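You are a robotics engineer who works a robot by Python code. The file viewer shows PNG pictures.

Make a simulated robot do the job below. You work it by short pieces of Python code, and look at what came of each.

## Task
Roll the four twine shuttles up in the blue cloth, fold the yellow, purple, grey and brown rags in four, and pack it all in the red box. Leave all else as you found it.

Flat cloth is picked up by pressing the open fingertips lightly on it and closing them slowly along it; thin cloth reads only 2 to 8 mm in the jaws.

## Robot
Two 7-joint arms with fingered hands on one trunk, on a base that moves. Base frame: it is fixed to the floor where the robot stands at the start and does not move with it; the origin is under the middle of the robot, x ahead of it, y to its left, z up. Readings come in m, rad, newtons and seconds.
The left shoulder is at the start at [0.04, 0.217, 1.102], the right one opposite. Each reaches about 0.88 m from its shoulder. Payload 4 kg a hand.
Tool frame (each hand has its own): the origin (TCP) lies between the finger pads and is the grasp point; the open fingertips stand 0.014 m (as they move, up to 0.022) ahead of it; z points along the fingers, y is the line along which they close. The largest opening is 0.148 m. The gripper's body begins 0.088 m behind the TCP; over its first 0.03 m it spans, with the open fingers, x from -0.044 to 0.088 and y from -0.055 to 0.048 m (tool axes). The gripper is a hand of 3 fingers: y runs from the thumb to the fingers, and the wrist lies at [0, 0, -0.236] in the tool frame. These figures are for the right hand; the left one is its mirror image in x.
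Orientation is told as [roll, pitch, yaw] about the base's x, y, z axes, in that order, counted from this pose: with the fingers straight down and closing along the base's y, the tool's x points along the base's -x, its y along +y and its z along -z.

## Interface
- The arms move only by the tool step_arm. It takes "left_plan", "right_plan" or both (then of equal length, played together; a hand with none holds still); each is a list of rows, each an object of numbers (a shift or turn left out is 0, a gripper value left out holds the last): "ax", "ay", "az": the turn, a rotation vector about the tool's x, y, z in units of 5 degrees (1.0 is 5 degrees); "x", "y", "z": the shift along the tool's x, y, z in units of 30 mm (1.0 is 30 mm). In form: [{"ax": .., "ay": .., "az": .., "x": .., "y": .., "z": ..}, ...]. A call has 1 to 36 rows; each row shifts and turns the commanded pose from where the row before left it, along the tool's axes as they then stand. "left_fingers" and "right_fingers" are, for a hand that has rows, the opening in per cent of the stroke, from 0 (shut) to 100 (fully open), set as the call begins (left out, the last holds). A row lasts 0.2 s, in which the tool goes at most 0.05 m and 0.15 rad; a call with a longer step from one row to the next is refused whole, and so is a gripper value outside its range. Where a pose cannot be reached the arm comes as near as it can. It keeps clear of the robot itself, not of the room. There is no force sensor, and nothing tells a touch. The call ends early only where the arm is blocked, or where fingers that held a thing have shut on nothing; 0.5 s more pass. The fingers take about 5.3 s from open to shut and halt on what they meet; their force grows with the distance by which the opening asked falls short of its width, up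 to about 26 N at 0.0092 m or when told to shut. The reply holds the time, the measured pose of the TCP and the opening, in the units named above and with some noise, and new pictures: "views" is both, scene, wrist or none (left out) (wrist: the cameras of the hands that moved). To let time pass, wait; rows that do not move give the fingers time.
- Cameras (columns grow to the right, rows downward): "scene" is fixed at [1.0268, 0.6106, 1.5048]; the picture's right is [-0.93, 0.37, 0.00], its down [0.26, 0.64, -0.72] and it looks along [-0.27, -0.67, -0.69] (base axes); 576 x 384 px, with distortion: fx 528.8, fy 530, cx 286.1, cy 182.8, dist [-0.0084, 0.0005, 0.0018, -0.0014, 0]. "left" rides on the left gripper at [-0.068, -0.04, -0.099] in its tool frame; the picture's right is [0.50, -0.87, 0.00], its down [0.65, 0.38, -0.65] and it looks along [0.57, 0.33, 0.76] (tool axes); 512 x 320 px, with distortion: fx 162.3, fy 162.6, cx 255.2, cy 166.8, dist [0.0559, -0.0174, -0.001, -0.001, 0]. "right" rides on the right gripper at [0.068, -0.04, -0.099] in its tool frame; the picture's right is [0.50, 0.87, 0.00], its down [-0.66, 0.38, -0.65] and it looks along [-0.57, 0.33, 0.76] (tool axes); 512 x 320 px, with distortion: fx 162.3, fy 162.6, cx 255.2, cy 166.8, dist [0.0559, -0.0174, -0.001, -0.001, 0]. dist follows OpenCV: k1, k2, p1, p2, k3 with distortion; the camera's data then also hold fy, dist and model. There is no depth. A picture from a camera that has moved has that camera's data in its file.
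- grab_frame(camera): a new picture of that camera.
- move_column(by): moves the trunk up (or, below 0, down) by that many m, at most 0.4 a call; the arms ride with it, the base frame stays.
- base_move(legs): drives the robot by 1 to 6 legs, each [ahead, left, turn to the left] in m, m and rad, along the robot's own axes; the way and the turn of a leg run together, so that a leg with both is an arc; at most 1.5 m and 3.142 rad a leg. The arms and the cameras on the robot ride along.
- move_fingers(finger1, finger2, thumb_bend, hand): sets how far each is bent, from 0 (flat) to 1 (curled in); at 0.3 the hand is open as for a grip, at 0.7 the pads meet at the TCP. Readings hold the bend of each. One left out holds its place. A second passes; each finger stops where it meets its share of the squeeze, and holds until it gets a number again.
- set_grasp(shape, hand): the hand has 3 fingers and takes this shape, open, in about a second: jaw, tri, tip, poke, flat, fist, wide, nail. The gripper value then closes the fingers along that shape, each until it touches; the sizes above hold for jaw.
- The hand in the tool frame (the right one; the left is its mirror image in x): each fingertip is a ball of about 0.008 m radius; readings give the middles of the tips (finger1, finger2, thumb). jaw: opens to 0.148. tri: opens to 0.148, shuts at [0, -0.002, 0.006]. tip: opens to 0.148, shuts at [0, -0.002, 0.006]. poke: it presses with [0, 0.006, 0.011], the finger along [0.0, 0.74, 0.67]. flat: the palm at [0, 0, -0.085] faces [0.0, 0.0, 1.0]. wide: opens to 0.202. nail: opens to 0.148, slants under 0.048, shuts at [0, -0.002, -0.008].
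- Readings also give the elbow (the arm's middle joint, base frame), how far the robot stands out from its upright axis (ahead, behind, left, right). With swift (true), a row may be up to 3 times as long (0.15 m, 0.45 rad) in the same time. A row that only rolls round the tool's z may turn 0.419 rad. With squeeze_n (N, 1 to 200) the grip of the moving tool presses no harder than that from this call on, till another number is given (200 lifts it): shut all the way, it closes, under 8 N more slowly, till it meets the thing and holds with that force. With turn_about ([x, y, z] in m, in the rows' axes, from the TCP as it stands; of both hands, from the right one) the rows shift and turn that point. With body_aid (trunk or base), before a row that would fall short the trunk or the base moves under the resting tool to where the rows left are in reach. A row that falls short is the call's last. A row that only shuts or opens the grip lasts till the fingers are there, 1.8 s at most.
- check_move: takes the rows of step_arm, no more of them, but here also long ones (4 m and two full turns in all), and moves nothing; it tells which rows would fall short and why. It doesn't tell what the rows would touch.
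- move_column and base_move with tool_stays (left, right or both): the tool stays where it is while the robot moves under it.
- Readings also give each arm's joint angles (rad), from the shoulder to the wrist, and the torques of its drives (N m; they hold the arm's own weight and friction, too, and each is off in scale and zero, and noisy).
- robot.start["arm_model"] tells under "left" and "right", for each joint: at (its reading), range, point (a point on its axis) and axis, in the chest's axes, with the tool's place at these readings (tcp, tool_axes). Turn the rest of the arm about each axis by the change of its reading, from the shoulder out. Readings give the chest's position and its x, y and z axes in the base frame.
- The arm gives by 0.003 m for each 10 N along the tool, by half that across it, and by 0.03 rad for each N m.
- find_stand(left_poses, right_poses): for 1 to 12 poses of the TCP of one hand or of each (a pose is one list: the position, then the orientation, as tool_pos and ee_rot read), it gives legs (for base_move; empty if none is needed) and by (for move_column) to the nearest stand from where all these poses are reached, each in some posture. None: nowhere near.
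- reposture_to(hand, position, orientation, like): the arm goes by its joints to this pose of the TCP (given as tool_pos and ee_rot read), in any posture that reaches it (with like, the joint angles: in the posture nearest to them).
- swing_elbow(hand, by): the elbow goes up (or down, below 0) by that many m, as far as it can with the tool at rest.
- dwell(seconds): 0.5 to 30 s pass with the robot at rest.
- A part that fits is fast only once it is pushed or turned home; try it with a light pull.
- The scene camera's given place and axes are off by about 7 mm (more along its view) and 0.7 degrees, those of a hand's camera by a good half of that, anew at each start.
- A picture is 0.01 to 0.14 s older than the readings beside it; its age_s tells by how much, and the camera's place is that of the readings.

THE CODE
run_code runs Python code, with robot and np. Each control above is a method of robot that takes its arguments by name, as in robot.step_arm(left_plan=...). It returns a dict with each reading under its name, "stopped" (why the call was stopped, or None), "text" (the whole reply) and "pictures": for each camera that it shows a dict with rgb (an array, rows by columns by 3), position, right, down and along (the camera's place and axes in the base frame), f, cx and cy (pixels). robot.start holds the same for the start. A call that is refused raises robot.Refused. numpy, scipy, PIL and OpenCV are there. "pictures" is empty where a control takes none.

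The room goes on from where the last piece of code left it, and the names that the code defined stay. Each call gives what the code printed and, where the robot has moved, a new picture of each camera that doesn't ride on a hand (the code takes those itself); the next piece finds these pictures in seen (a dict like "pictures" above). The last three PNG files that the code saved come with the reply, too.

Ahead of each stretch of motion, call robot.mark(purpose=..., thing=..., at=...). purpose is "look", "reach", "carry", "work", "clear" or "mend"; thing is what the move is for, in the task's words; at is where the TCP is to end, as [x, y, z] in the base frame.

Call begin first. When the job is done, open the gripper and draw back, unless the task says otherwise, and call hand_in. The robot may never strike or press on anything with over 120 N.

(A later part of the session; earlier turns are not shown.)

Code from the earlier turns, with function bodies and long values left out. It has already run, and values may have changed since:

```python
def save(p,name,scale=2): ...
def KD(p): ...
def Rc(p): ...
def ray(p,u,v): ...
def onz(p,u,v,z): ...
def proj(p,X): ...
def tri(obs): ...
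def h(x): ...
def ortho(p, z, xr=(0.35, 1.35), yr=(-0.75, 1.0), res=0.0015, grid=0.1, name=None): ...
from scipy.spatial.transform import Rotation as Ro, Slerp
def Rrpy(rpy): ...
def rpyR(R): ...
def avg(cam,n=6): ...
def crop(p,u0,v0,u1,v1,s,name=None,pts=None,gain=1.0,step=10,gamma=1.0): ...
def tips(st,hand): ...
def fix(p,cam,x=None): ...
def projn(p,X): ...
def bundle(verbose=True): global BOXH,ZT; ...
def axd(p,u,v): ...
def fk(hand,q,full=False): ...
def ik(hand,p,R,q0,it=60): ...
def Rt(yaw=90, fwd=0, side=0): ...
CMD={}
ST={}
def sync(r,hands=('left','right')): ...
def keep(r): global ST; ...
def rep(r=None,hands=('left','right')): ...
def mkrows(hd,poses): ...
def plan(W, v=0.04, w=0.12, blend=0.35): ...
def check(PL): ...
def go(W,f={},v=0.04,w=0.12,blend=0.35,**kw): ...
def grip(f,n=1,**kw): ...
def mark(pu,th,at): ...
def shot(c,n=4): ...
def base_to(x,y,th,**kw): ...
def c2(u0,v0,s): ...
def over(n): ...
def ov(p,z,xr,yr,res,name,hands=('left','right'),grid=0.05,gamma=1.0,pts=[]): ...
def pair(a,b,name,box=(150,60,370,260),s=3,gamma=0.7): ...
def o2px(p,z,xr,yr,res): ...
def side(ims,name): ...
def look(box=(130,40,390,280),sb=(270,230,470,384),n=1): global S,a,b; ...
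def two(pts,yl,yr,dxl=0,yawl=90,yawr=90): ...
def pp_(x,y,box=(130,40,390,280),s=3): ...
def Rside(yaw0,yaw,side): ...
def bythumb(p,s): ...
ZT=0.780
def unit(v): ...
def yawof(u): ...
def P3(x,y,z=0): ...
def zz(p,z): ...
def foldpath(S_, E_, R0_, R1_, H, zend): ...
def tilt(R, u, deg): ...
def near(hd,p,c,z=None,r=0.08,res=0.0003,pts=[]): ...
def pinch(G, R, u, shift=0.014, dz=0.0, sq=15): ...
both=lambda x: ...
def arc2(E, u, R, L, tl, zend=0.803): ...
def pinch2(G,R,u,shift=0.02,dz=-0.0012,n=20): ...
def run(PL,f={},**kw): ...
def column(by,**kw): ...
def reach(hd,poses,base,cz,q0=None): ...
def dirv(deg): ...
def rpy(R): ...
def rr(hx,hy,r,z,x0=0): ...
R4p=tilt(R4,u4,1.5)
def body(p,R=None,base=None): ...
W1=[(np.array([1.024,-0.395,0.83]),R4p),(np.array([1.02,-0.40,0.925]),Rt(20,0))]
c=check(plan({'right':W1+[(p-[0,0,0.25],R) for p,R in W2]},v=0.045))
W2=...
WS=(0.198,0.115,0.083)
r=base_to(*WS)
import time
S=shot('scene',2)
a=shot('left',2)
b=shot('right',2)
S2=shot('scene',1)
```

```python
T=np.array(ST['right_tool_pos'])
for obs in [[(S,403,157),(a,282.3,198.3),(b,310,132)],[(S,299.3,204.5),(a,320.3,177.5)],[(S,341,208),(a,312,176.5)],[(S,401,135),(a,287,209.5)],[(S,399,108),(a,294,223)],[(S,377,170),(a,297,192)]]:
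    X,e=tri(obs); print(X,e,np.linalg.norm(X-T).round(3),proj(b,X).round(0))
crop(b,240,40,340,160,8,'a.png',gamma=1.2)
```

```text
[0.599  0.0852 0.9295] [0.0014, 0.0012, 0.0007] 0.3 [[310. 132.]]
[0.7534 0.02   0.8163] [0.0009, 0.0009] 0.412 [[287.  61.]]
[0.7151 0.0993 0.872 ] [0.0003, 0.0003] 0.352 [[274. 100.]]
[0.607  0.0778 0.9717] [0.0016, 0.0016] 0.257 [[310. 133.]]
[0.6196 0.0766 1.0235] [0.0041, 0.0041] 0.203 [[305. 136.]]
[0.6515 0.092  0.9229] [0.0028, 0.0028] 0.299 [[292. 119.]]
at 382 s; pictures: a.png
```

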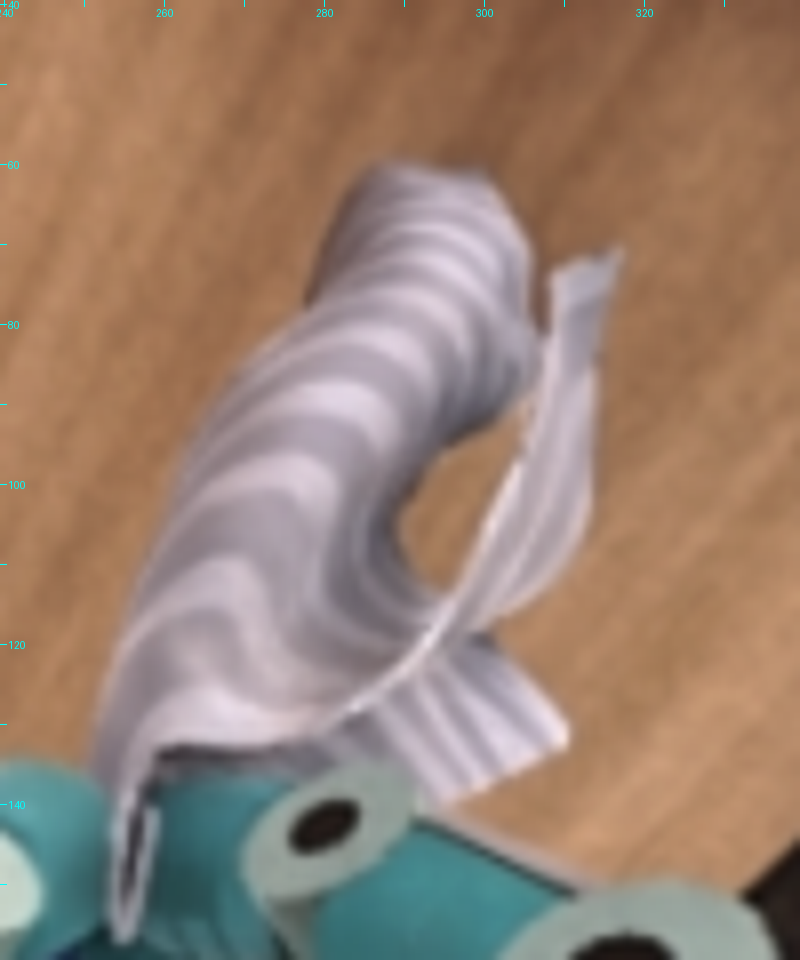

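```python
RL=tilt(Rt(127),dirv(127),62); cpred=np.array([0.668,0.117,0.945])
pre=cpred-0.11*RL[:,2]
W={'right':[(np.array([0.678,0.048,1.22]),Rt(62,8)),(np.array([0.682,0.04,1.22]),Rt(35))],
   'left':[(pre+[-0.01,0.12,0.08],tilt(Rt(115),dirv(115),35)),(pre,RL)]}
W_={'right':W['right']+[W['right'][-1]],'left':W['left']+[(cpred+0.02*RL[:,2],RL)]}
c=check(plan(W_,v=0.03,w=0.08))
if 'every row is in reach' in c['text']:
    mark('reach','grey rag',cpred)
    go(W,{'left':42},v=0.025,w=0.07); rep(); time.sleep(3)
    S=shot('scene',2); a=shot('left',2); b=shot('right',2)
    crop(S,230,0,480,250,4,'a.png',gamma=0.7); side([crop(a,120,40,380,320,3,gamma=0.8),crop(b,150,0,400,260,3,gamma=0.8)],'b.png')
```

```text
20 rows: every row is in reach
left fingertips at the last pose, as now bent (base frame): [[0.662, 0.101, 0.907], [0.679, 0.08, 0.957], [0.71, 0.12, 0.931]]
right fingertips at the last pose, as now bent (base frame): [[0.678, 0.04, 1.213], [0.685, 0.048, 1.214], [0.69, 0.032, 1.214]]
t 386.2 stopped: None base [0.1991, 0.1166, 0.08] chest [0.2039, 0.1183, 1.3078]
left [0.6109 0.1962 0.9963] [ -0.2  61.8 126.9] w 0.0619 err mm [ 1.4  1.6 -0.3] deg [0.2 0.  0.1]
   tips [[-0.0333, 0.0196, 0.0056], [0.0339, 0.0174, 0.0056], [-0.0003, -0.0389, 0.0066]] bend [0.53, 0.53, 0.53]
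   q [0.641, 0.88, -1.21, 2.295, -2.871, 0.717, 1.88] tq [6.73, 4.12, 6.33, 2.94, -0.22, -0.39, -0.05] elbow [0.359, 0.612, 1.111]
right [0.683  0.0417 1.2196] [ 0.1  0.2 34.9] w 0.0038 err mm [ 1.   1.7 -0.4] deg [-0.   0.2 -0.1]
   tips [[0.0054, 0.001, 0.0051], [-0.0045, 0.0033, 0.0045], [0.0005, -0.0119, 0.0049]] bend [0.71, 0.71, 0.67]
   q [1.922, 0.504, -1.597, 1.73, -1.93, 2.046, 1.595] tq [17.39, -0.14, 6.87, -0.89, 0.03, 0.05, 0.06] elbow [0.582, -0.219, 1.423]
at 389 s; pictures: scene, a.png, b.png
```

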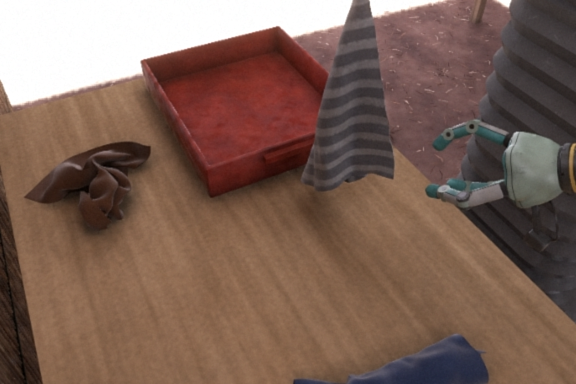

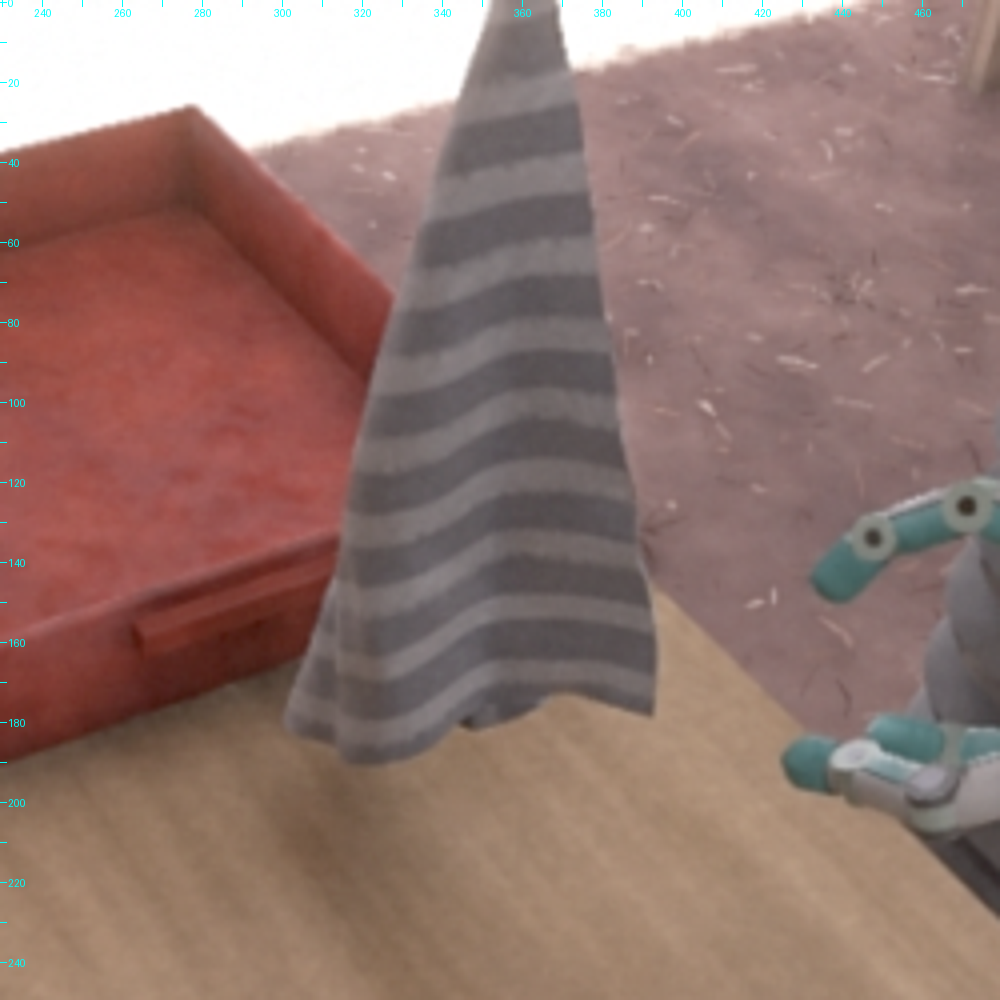

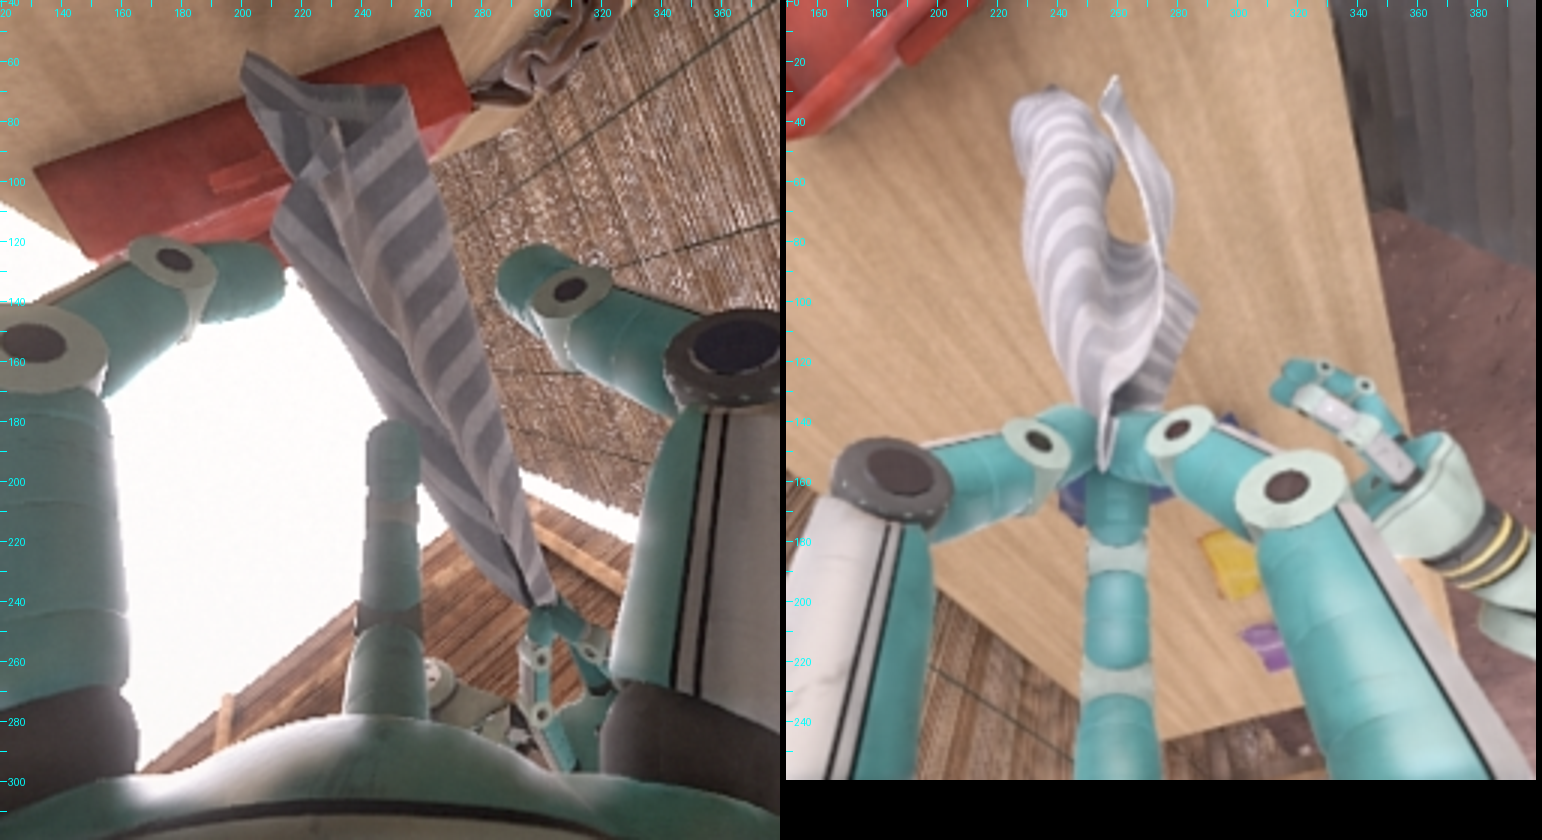

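```python
X,e=tri([(S,393,178.3),(b,287,103)]); print(X,e,proj(a,X))
for p,q in [((393,178.3),(230,78)),((371,172.5),(233,91)),((393,155),(233,115))]: print(tri([(S,*p),(a,*q)]))
Pl,Rl=CMD['left']; print('tool coords',Rl.T@(X-Pl))
side([crop(a,190,50,290,160,8,gamma=0.8,pts=proj(a,X)),crop(b,250,70,310,150,10,gamma=1.0,pts=proj(b,X))],'b.png')
```

```text
[0.6423 0.1257 0.9351] [0.0012, 0.0012] [[231.495  104.7252]]
(array([0.6457, 0.1268, 0.9197]), [0.013, 0.013])
(array([0.6621, 0.0898, 0.9152]), [0.0061, 0.0061])
(array([0.6385, 0.1038, 0.9507]), [0.0107, 0.0107])
tool coords [-0.0193  0.0153  0.0949]
at 389 s; pictures: b.png
```

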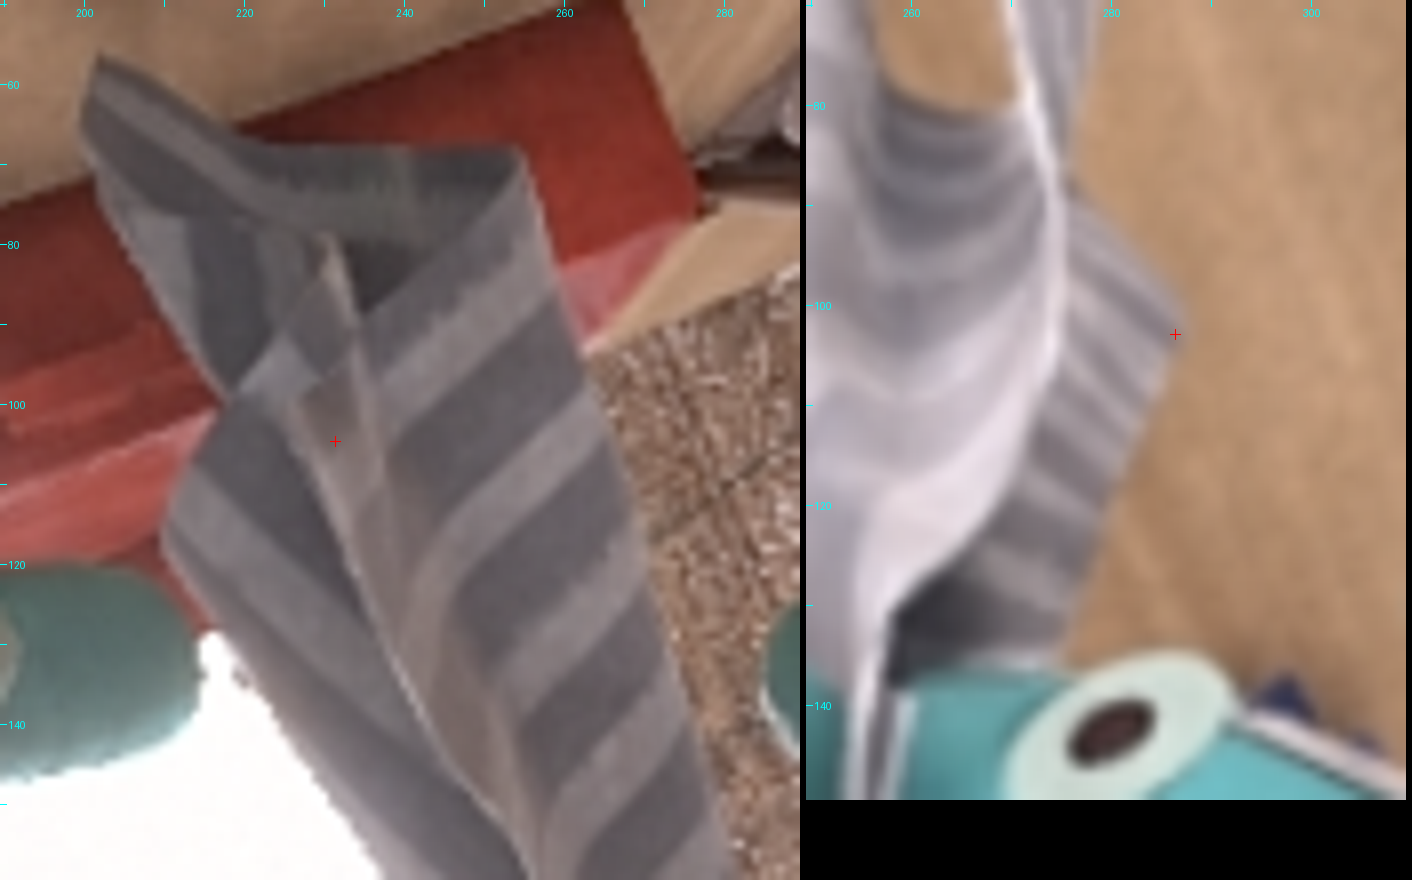

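```python
X,e=tri([(S,393,178.3),(b,287.3,102.5),(a,226,99)]); print(X,e,Rl.T@(X-Pl))
for p,q in [((371,172.5),(231,78)),((377,173.5),(231,78)),((383,175),(231,78)),((393,155),(237,130)),((393,155),(234,120)),((388,130),(246,147))]:
    Y_,e=tri([(S,*p),(a,*q)]); print(Y_,e,Rl.T@(Y_-Pl),proj(b,Y_))
```

```text
[0.6401 0.125  0.9297] [0.0034, 0.0025, 0.0029] [-0.0244  0.0174  0.0967]
[0.6627 0.0902 0.9059] [0.0134, 0.0134] [-0.026   0.0203  0.1445] [[271.7274  88.323 ]]
[0.658  0.1003 0.9102] [0.0138, 0.0138] [-0.0273  0.018   0.1328] [[275.2531  92.127 ]]
[0.6535 0.1105 0.9143] [0.0138, 0.0138] [-0.0288  0.0155  0.1213] [[278.6907  95.9543]]
[0.6389 0.1074 0.9639] [0.0024, 0.0024] [0.012  0.029  0.0925] [[287.3799  99.1602]]
[0.6384 0.1045 0.9547] [0.0079, 0.0079] [0.0049 0.0312 0.0986] [[286.5433  96.2969]]
[0.6432 0.0861 0.9928] [0.0075, 0.0075] [0.0468 0.0384 0.0961] [[284.1912  94.9298]]
at 389 s; pictures: none, as the robot has not moved
```

```python
Rg=Rl@Ro.from_euler('z',12,degrees=True).as_matrix()
Pg=Pl+Rl@[0.001,0.029,0.107]
W={'left':[(Pl+Rl@[0.001,0.030,0.05],Rg),(Pg,Rg)]}
c=check(plan(W,v=0.015))
if 'every row is in reach' in c['text']:
    go(W,{'left':36},v=[0.02,0.012]); rep(hands=['left'])
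    S=shot('scene',2); a=shot('left',2)
    side([crop(S,340,110,450,220,7,gamma=0.7),crop(a,180,80,340,240,5,gamma=0.8)],'a.png')
```

```text
8 rows: every row is in reach
left fingertips at the last pose, as now bent (base frame): [[0.629, 0.105, 0.911], [0.636, 0.072, 0.969], [0.681, 0.118, 0.95]]
t 391.1 stopped: None base [0.1991, 0.1166, 0.08] chest [0.2042, 0.1178, 1.3072]
left [0.6449 0.1018 0.9469] [-21.   59.9 103. ] w 0.0536 err mm [ 1.4  0.5 -0.4] deg [-0.2  0.1  0.1]
   tips [[-0.0291, 0.0174, 0.0066], [0.0302, 0.017, 0.0059], [-0.0005, -0.0338, 0.0059]] bend [0.56, 0.56, 0.56]
   q [0.393, 0.463, -0.942, 2.054, -2.871, 0.911, 1.234] tq [7.66, 1.64, 5.14, 4.09, -0.02, -0.56, 0.03] elbow [0.354, 0.489, 1.003]
at 391 s; pictures: scene, a.png
```

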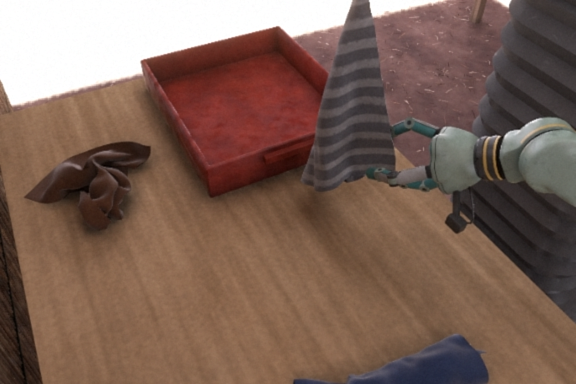

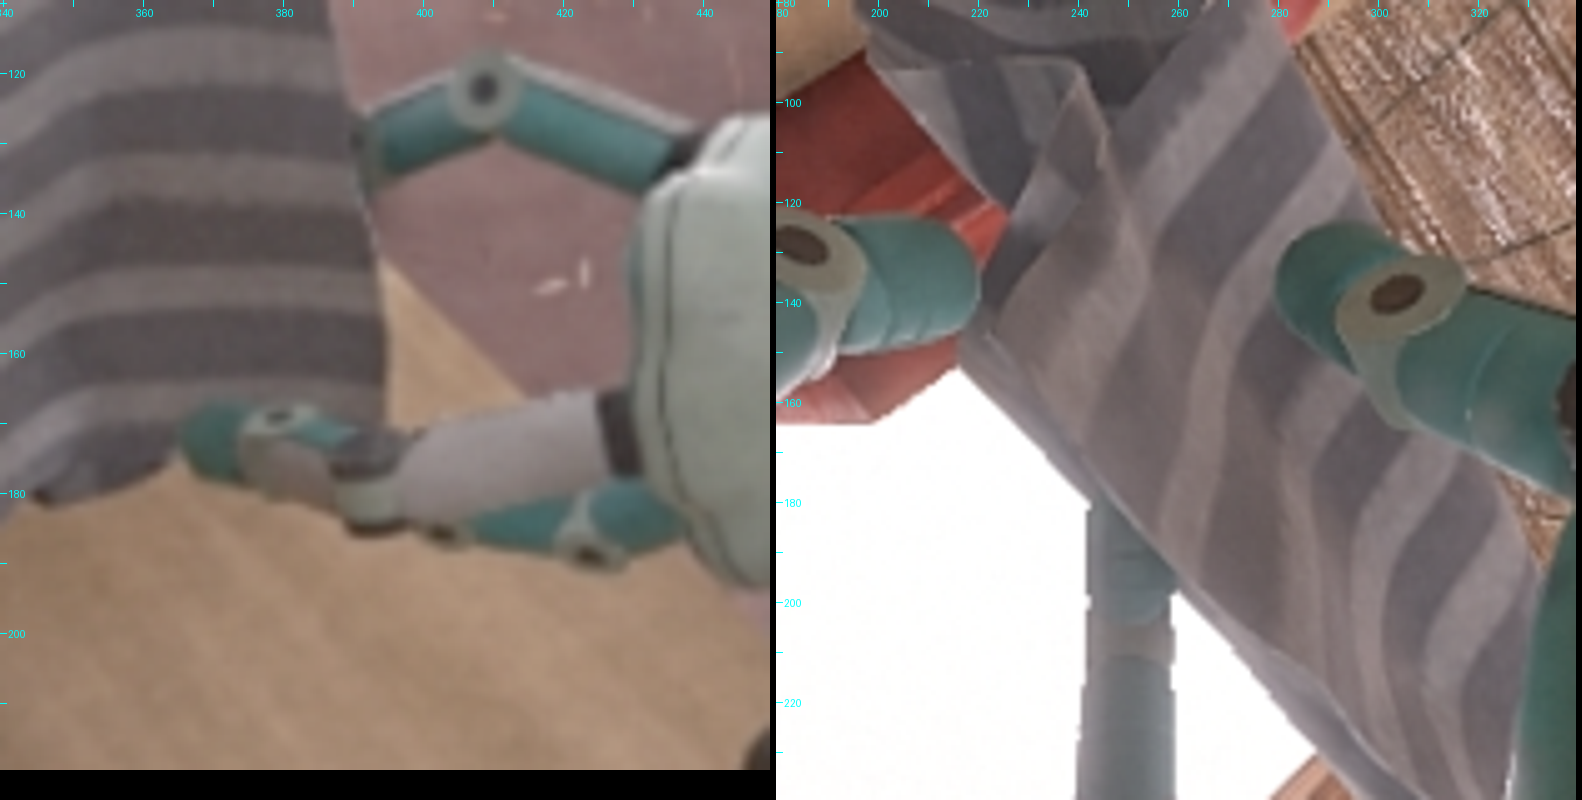

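```python
grip({'left':0},squeeze_n=18); 
if ST['left_gripper_width']>0.008: grip({'left':0})
rep(hands=['left'])
S=shot('scene',2); a=shot('left',2)
side([crop(S,340,110,450,220,7,gamma=0.7),crop(a,180,80,340,240,5,gamma=0.8)],'a.png')
uw=dirv(4.6); vw=dirv(94.6); Rw=Rt(94.6)
Tr=np.array(ST['right_tool_pos']); Tl=np.array(ST['left_tool_pos'])
print(np.linalg.norm((Tr+CMD['right'][1]@[0,-0.004,0.005])-(Tl+CMD['left'][1]@[0,-0.002,0.005])))
```

```text
t 394.3 stopped: None base [0.1991, 0.1166, 0.08] chest [0.2043, 0.1178, 1.3072]
left [0.6455 0.1025 0.9463] [-21.   59.9 103.1] w 0.0 err mm [ 2.   1.2 -1. ] deg [-0.2  0.1  0.1]
   tips [[-0.0022, 0.0078, 0.0052], [0.0091, 0.0058, 0.0066], [0.0003, -0.0062, 0.0076]] bend [0.71, 0.69, 0.7]
   q [0.393, 0.464, -0.942, 2.051, -2.868, 0.908, 1.232] tq [6.78, 1.75, 4.58, 4.28, -0.12, -0.41, 0.07] elbow [0.354, 0.49, 1.003]
0.2791417086182317
at 395 s; pictures: scene, a.png
```

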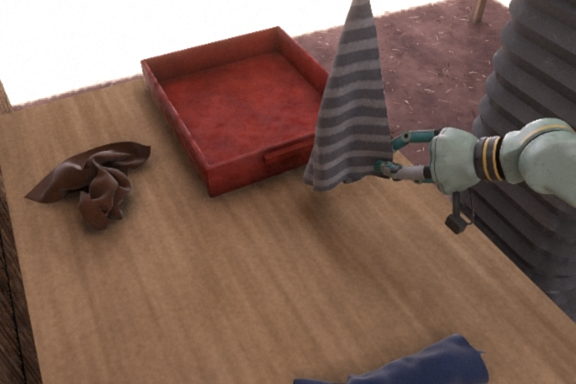

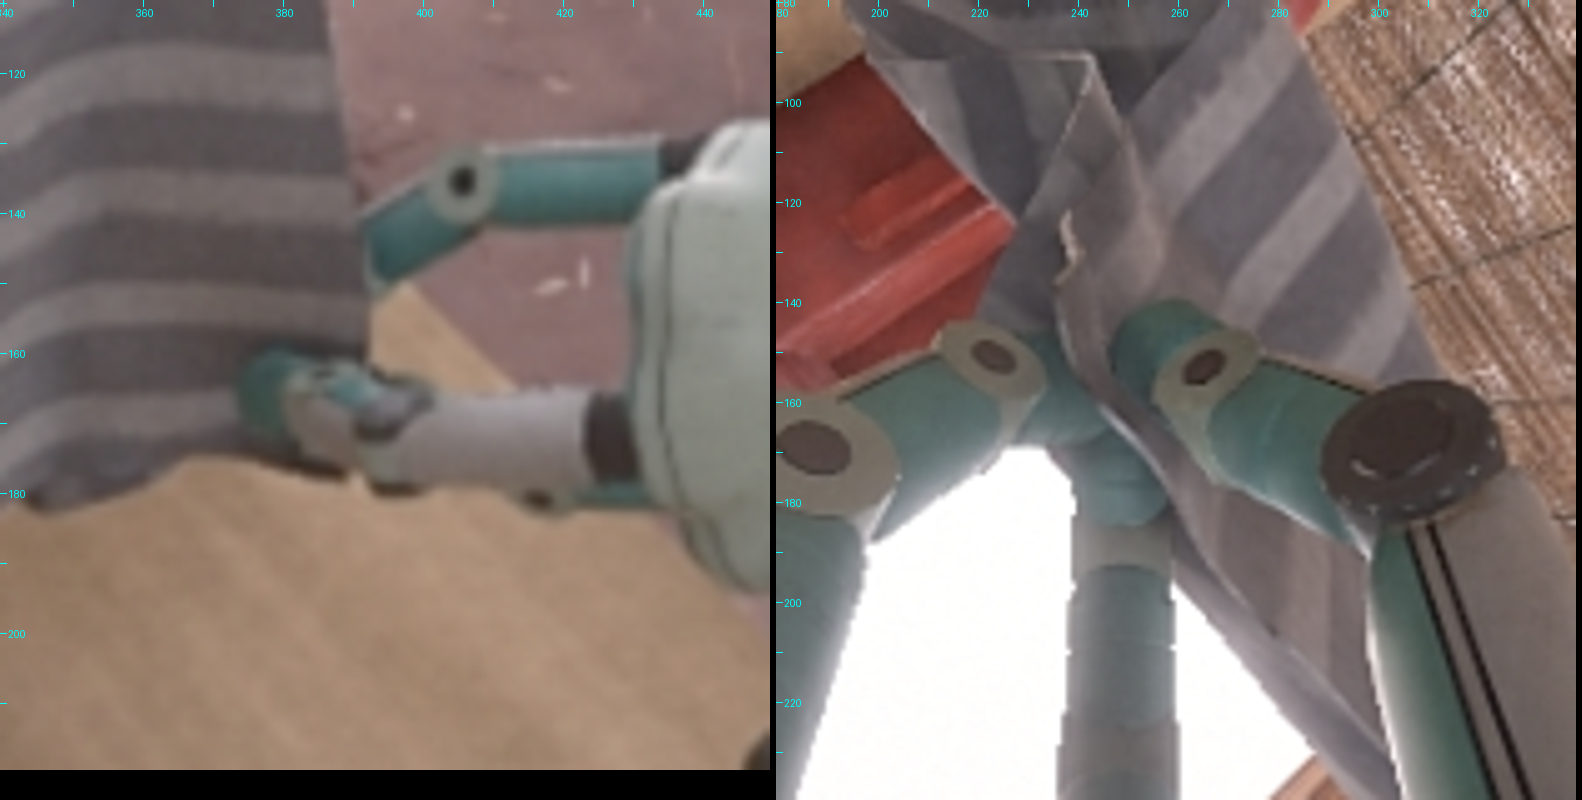

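```python
mark('work','grey rag',[0.775,0.275,1.13])
Cc=np.array([0.775,0.138,1.125]); sp=0.268
Rr0=CMD['right'][1]; Rl0=CMD['left'][1]; Pr0=CMD['right'][0]; Pl0=CMD['left'][0]
PrE=Cc-sp/2*vw; PlE=Cc+sp/2*vw
d0=unit(Pl0-Pr0); W={'left':[],'right':[]}
for s,k in [(0.25,0.15),(0.5,0.4),(0.75,0.72),(1.0,1.0)]:
    pr=Pr0+(PrE-Pr0)*s; pr[2]=Pr0[2]+(PrE[2]-Pr0[2])*k
    ang=np.arccos(d0@vw); d=(np.sin((1-s)*ang)*d0+np.sin(s*ang)*vw)/np.sin(ang)
    L=0.262 if s<1 else sp
    W['right'].append((pr,Slerp([0,1],Ro.from_matrix([Rr0,Rw]))(s).as_matrix()))
    W['left'].append((pr+L*d,Slerp([0,1],Ro.from_matrix([Rl0,Rw]))(s).as_matrix()))
PLN=plan(W,v=0.022,w=0.07); c=check(PLN)
if 'every row is in reach' in c['text']:
    run(PLN); rep(); time.sleep(2)
    S=shot('scene',2); a=shot('left',2); b=shot('right',2)
    save(S,'a.png'); pair(a,b,'b.png',box=(120,0,400,300),s=3)
```

```text
17 rows: every row is in reach
left fingertips at the last pose, as now bent (base frame): [[0.758, 0.275, 1.119], [0.76, 0.265, 1.117], [0.772, 0.274, 1.117]]
right fingertips at the last pose, as now bent (base frame): [[0.786, 0.001, 1.118], [0.782, 0.011, 1.119], [0.799, 0.007, 1.119]]
t 398.9 stopped: None base [0.1991, 0.1166, 0.08] chest [0.206, 0.118, 1.3072]
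left [0.7655 0.2734 1.124 ] [ 0.1  0.2 94.5] w 0.0 err mm [ 1.2  1.8 -1. ] deg [-0.2  0.1 -0.1]
   tips [[-0.0022, 0.0068, 0.0047], [0.008, 0.0049, 0.0071], [0.0003, -0.0062, 0.0076]] bend [0.71, 0.69, 0.7]
   q [1.635, 0.37, -1.497, 1.34, -2.231, 2.061, 0.276] tq [15.81, 0.65, 7.01, -0.34, -0.05, -0.05, 0.14] elbow [0.561, 0.469, 1.333]
right [0.787  0.0055 1.1239] [ 0.   0.  94.7] w 0.0038 err mm [ 1.3  1.1 -1.1] deg [ 0.  -0.   0.1]
   tips [[0.0054, 0.001, 0.0051], [-0.0045, 0.0033, 0.0045], [0.0005, -0.0119, 0.0049]] bend [0.71, 0.71, 0.67]
   q [1.801, 0.471, -1.798, 1.389, -1.911, 1.796, 0.326] tq [19.66, 0.52, 6.9, -0.13, -0.1, 0.01, 0.06] elbow [0.598, -0.207, 1.379]
at 401 s; pictures: scene, a.png, b.png
```

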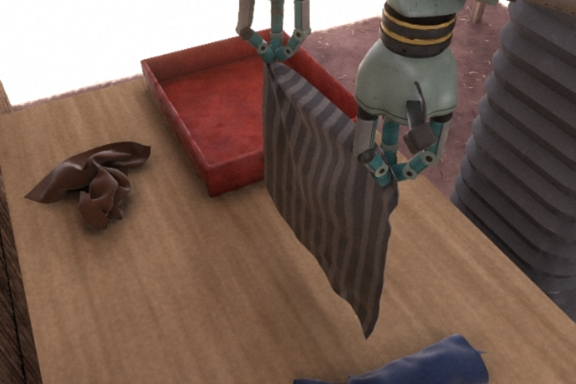

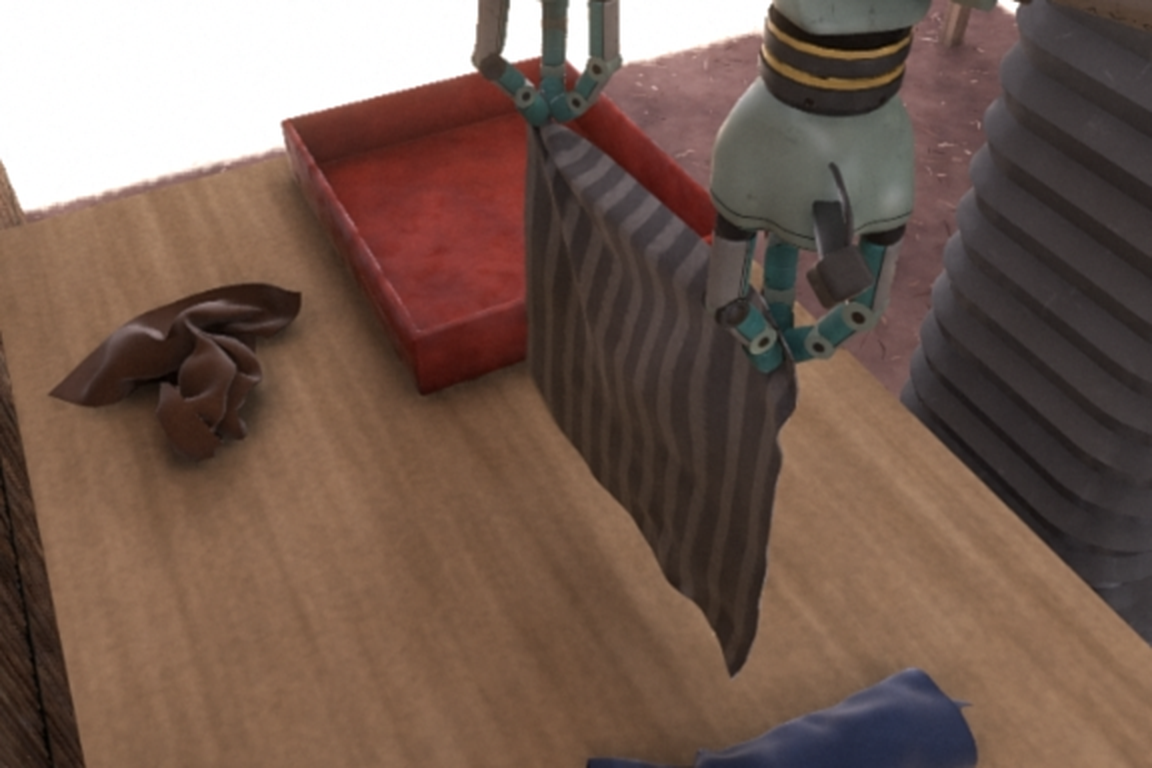

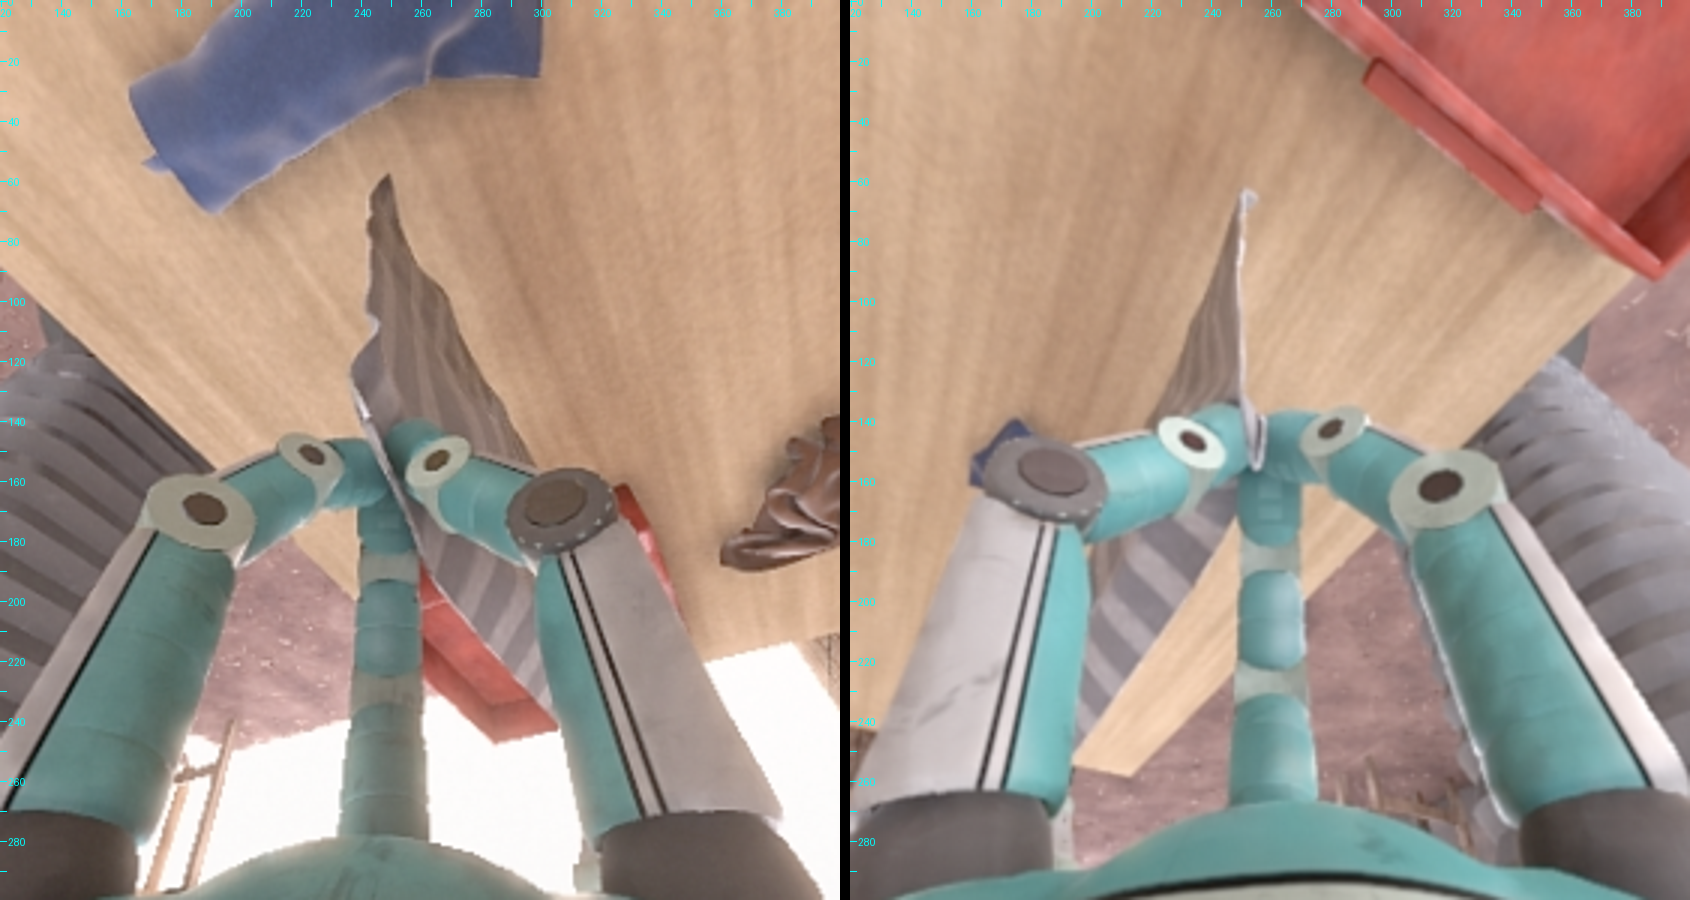

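```python
print(tri([(S,366,338.5),(a,249,57)]))
print(tri([(S,264.5,186),(b,251,62)]))
print(tri([(S,399,204),(a,236,127)]))
crop(S,240,20,420,350,4,'a.png',gamma=0.6)
```

```text
(array([0.7696, 0.2969, 0.8193]), [0.0009, 0.0009])
(array([ 0.8071, -0.0084,  0.858 ]), [0.0002, 0.0002])
(array([0.7524, 0.2819, 1.0745]), [0.0008, 0.0008])
at 401 s; pictures: a.png
```

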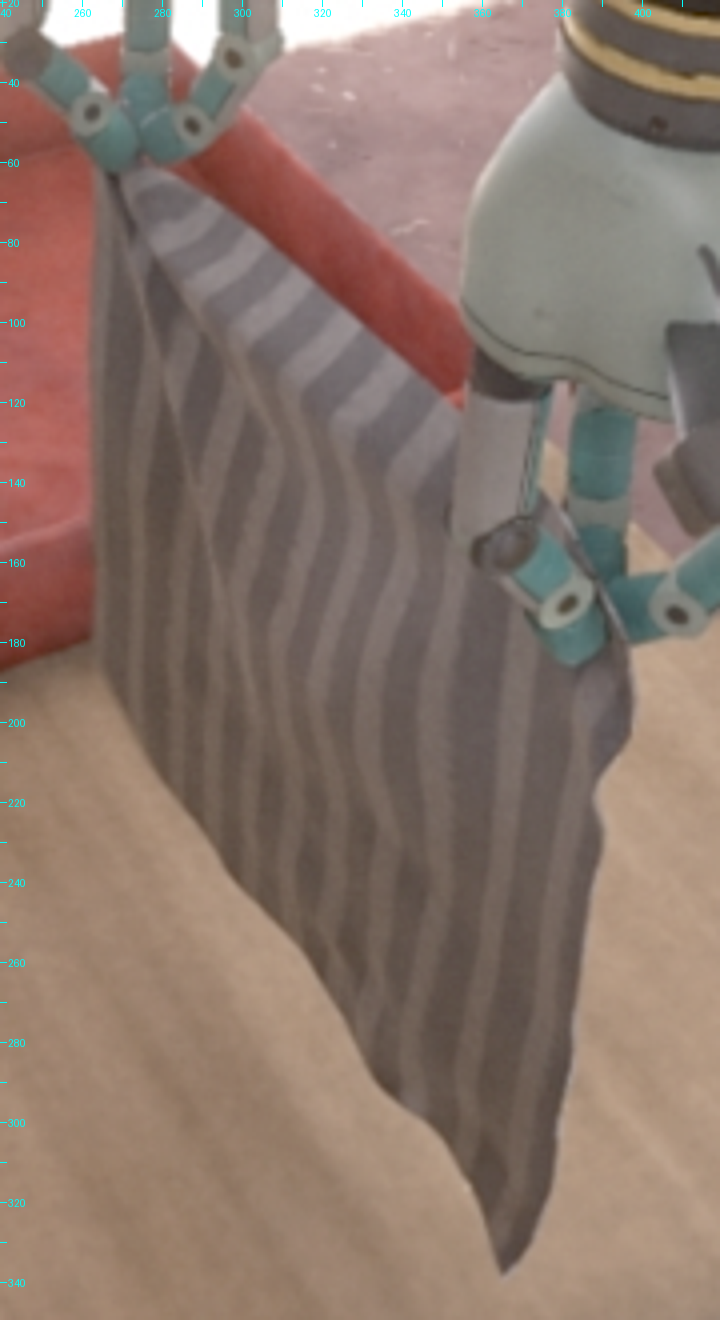

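```python
mark('work','grey rag',[0.70,0.27,0.803])
def two(cx,z,dz=-0.025,dx=0.0,tl=0,sp_=None):
    c=np.array([0.775,0.138,0])+(cx-0.775)*uw; s_=sp_ or sp
    return {'left':(zz(c+s_/2*vw,z),tilt(Rw,uw,tl)),'right':(zz(c-s_/2*vw+dx*uw,z+dz),tilt(Rw,uw,tl))}
def seq(L): return {hd:[x[hd] for x in L] for hd in ('left','right')}
L1=[two(0.77,1.094,-0.027),two(0.715,1.062,-0.027),two(0.555,0.915,-0.025)]
L2=[two(0.60,0.895,-0.022,tl=8),two(0.72,0.803,0,-0.02,tl=16),two(0.77,0.801,0,0,tl=0)]
c=check(plan(seq(L1+L2),v=0.03))
if 'every row is in reach' in c['text']:
    go(seq(L1),v=[0.015,0.018,0.022]); rep()
    S=shot('scene',2); a=shot('left',2); b=shot('right',2)
    crop(S,250,120,560,384,4,'a.png',gamma=0.7); pair(a,b,'b.png',box=(120,0,400,300),s=3)
    side([ov(p,ZT+0.001,(0.45,0.85),(-0.08,0.36),0.0007,None,gamma=0.7) for p in (S,a,b)],'c.png')
```

```text
21 rows: every row is in reach
left fingertips at the last pose, as now bent (base frame): [[0.754, 0.274, 0.795], [0.757, 0.264, 0.793], [0.767, 0.273, 0.793]]
right fingertips at the last pose, as now bent (base frame): [[0.781, 0.001, 0.794], [0.777, 0.01, 0.795], [0.793, 0.007, 0.795]]
t 405.4 stopped: None base [0.1991, 0.1166, 0.08] chest [0.2041, 0.1175, 1.307]
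left [0.5462 0.2551 0.9134] [ 0.   0.1 94.5] w 0.0 err mm [ 1.2  1.2 -1.6] deg [-0.1 -0.  -0.1]
   tips [[-0.0022, 0.0068, 0.0047], [0.008, 0.0049, 0.0071], [0.0003, -0.0062, 0.0076]] bend [0.71, 0.69, 0.7]
   q [1.122, 0.567, -1.59, 2.154, -2.642, 1.897, 0.979] tq [10.38, 2.04, 6.51, 1.57, -0.12, -0.04, 0.24] elbow [0.498, 0.531, 1.167]
right [ 0.5671 -0.0128  0.8898] [ 0.  -0.1 94.7] w 0.0038 err mm [ 0.6  0.4 -0.2] deg [0.1 0.  0.1]
   tips [[0.0054, 0.001, 0.0051], [-0.0045, 0.0033, 0.0045], [0.0005, -0.0119, 0.0049]] bend [0.71, 0.71, 0.67]
   q [1.311, 0.675, -1.916, 2.161, -2.487, 1.52, 1.148] tq [13.78, 2.03, 5.44, 3.14, -0.01, 0.08, 0.03] elbow [0.5629, -0.277, 1.22]
at 406 s; pictures: scene, a.png, b.png, c.png
```

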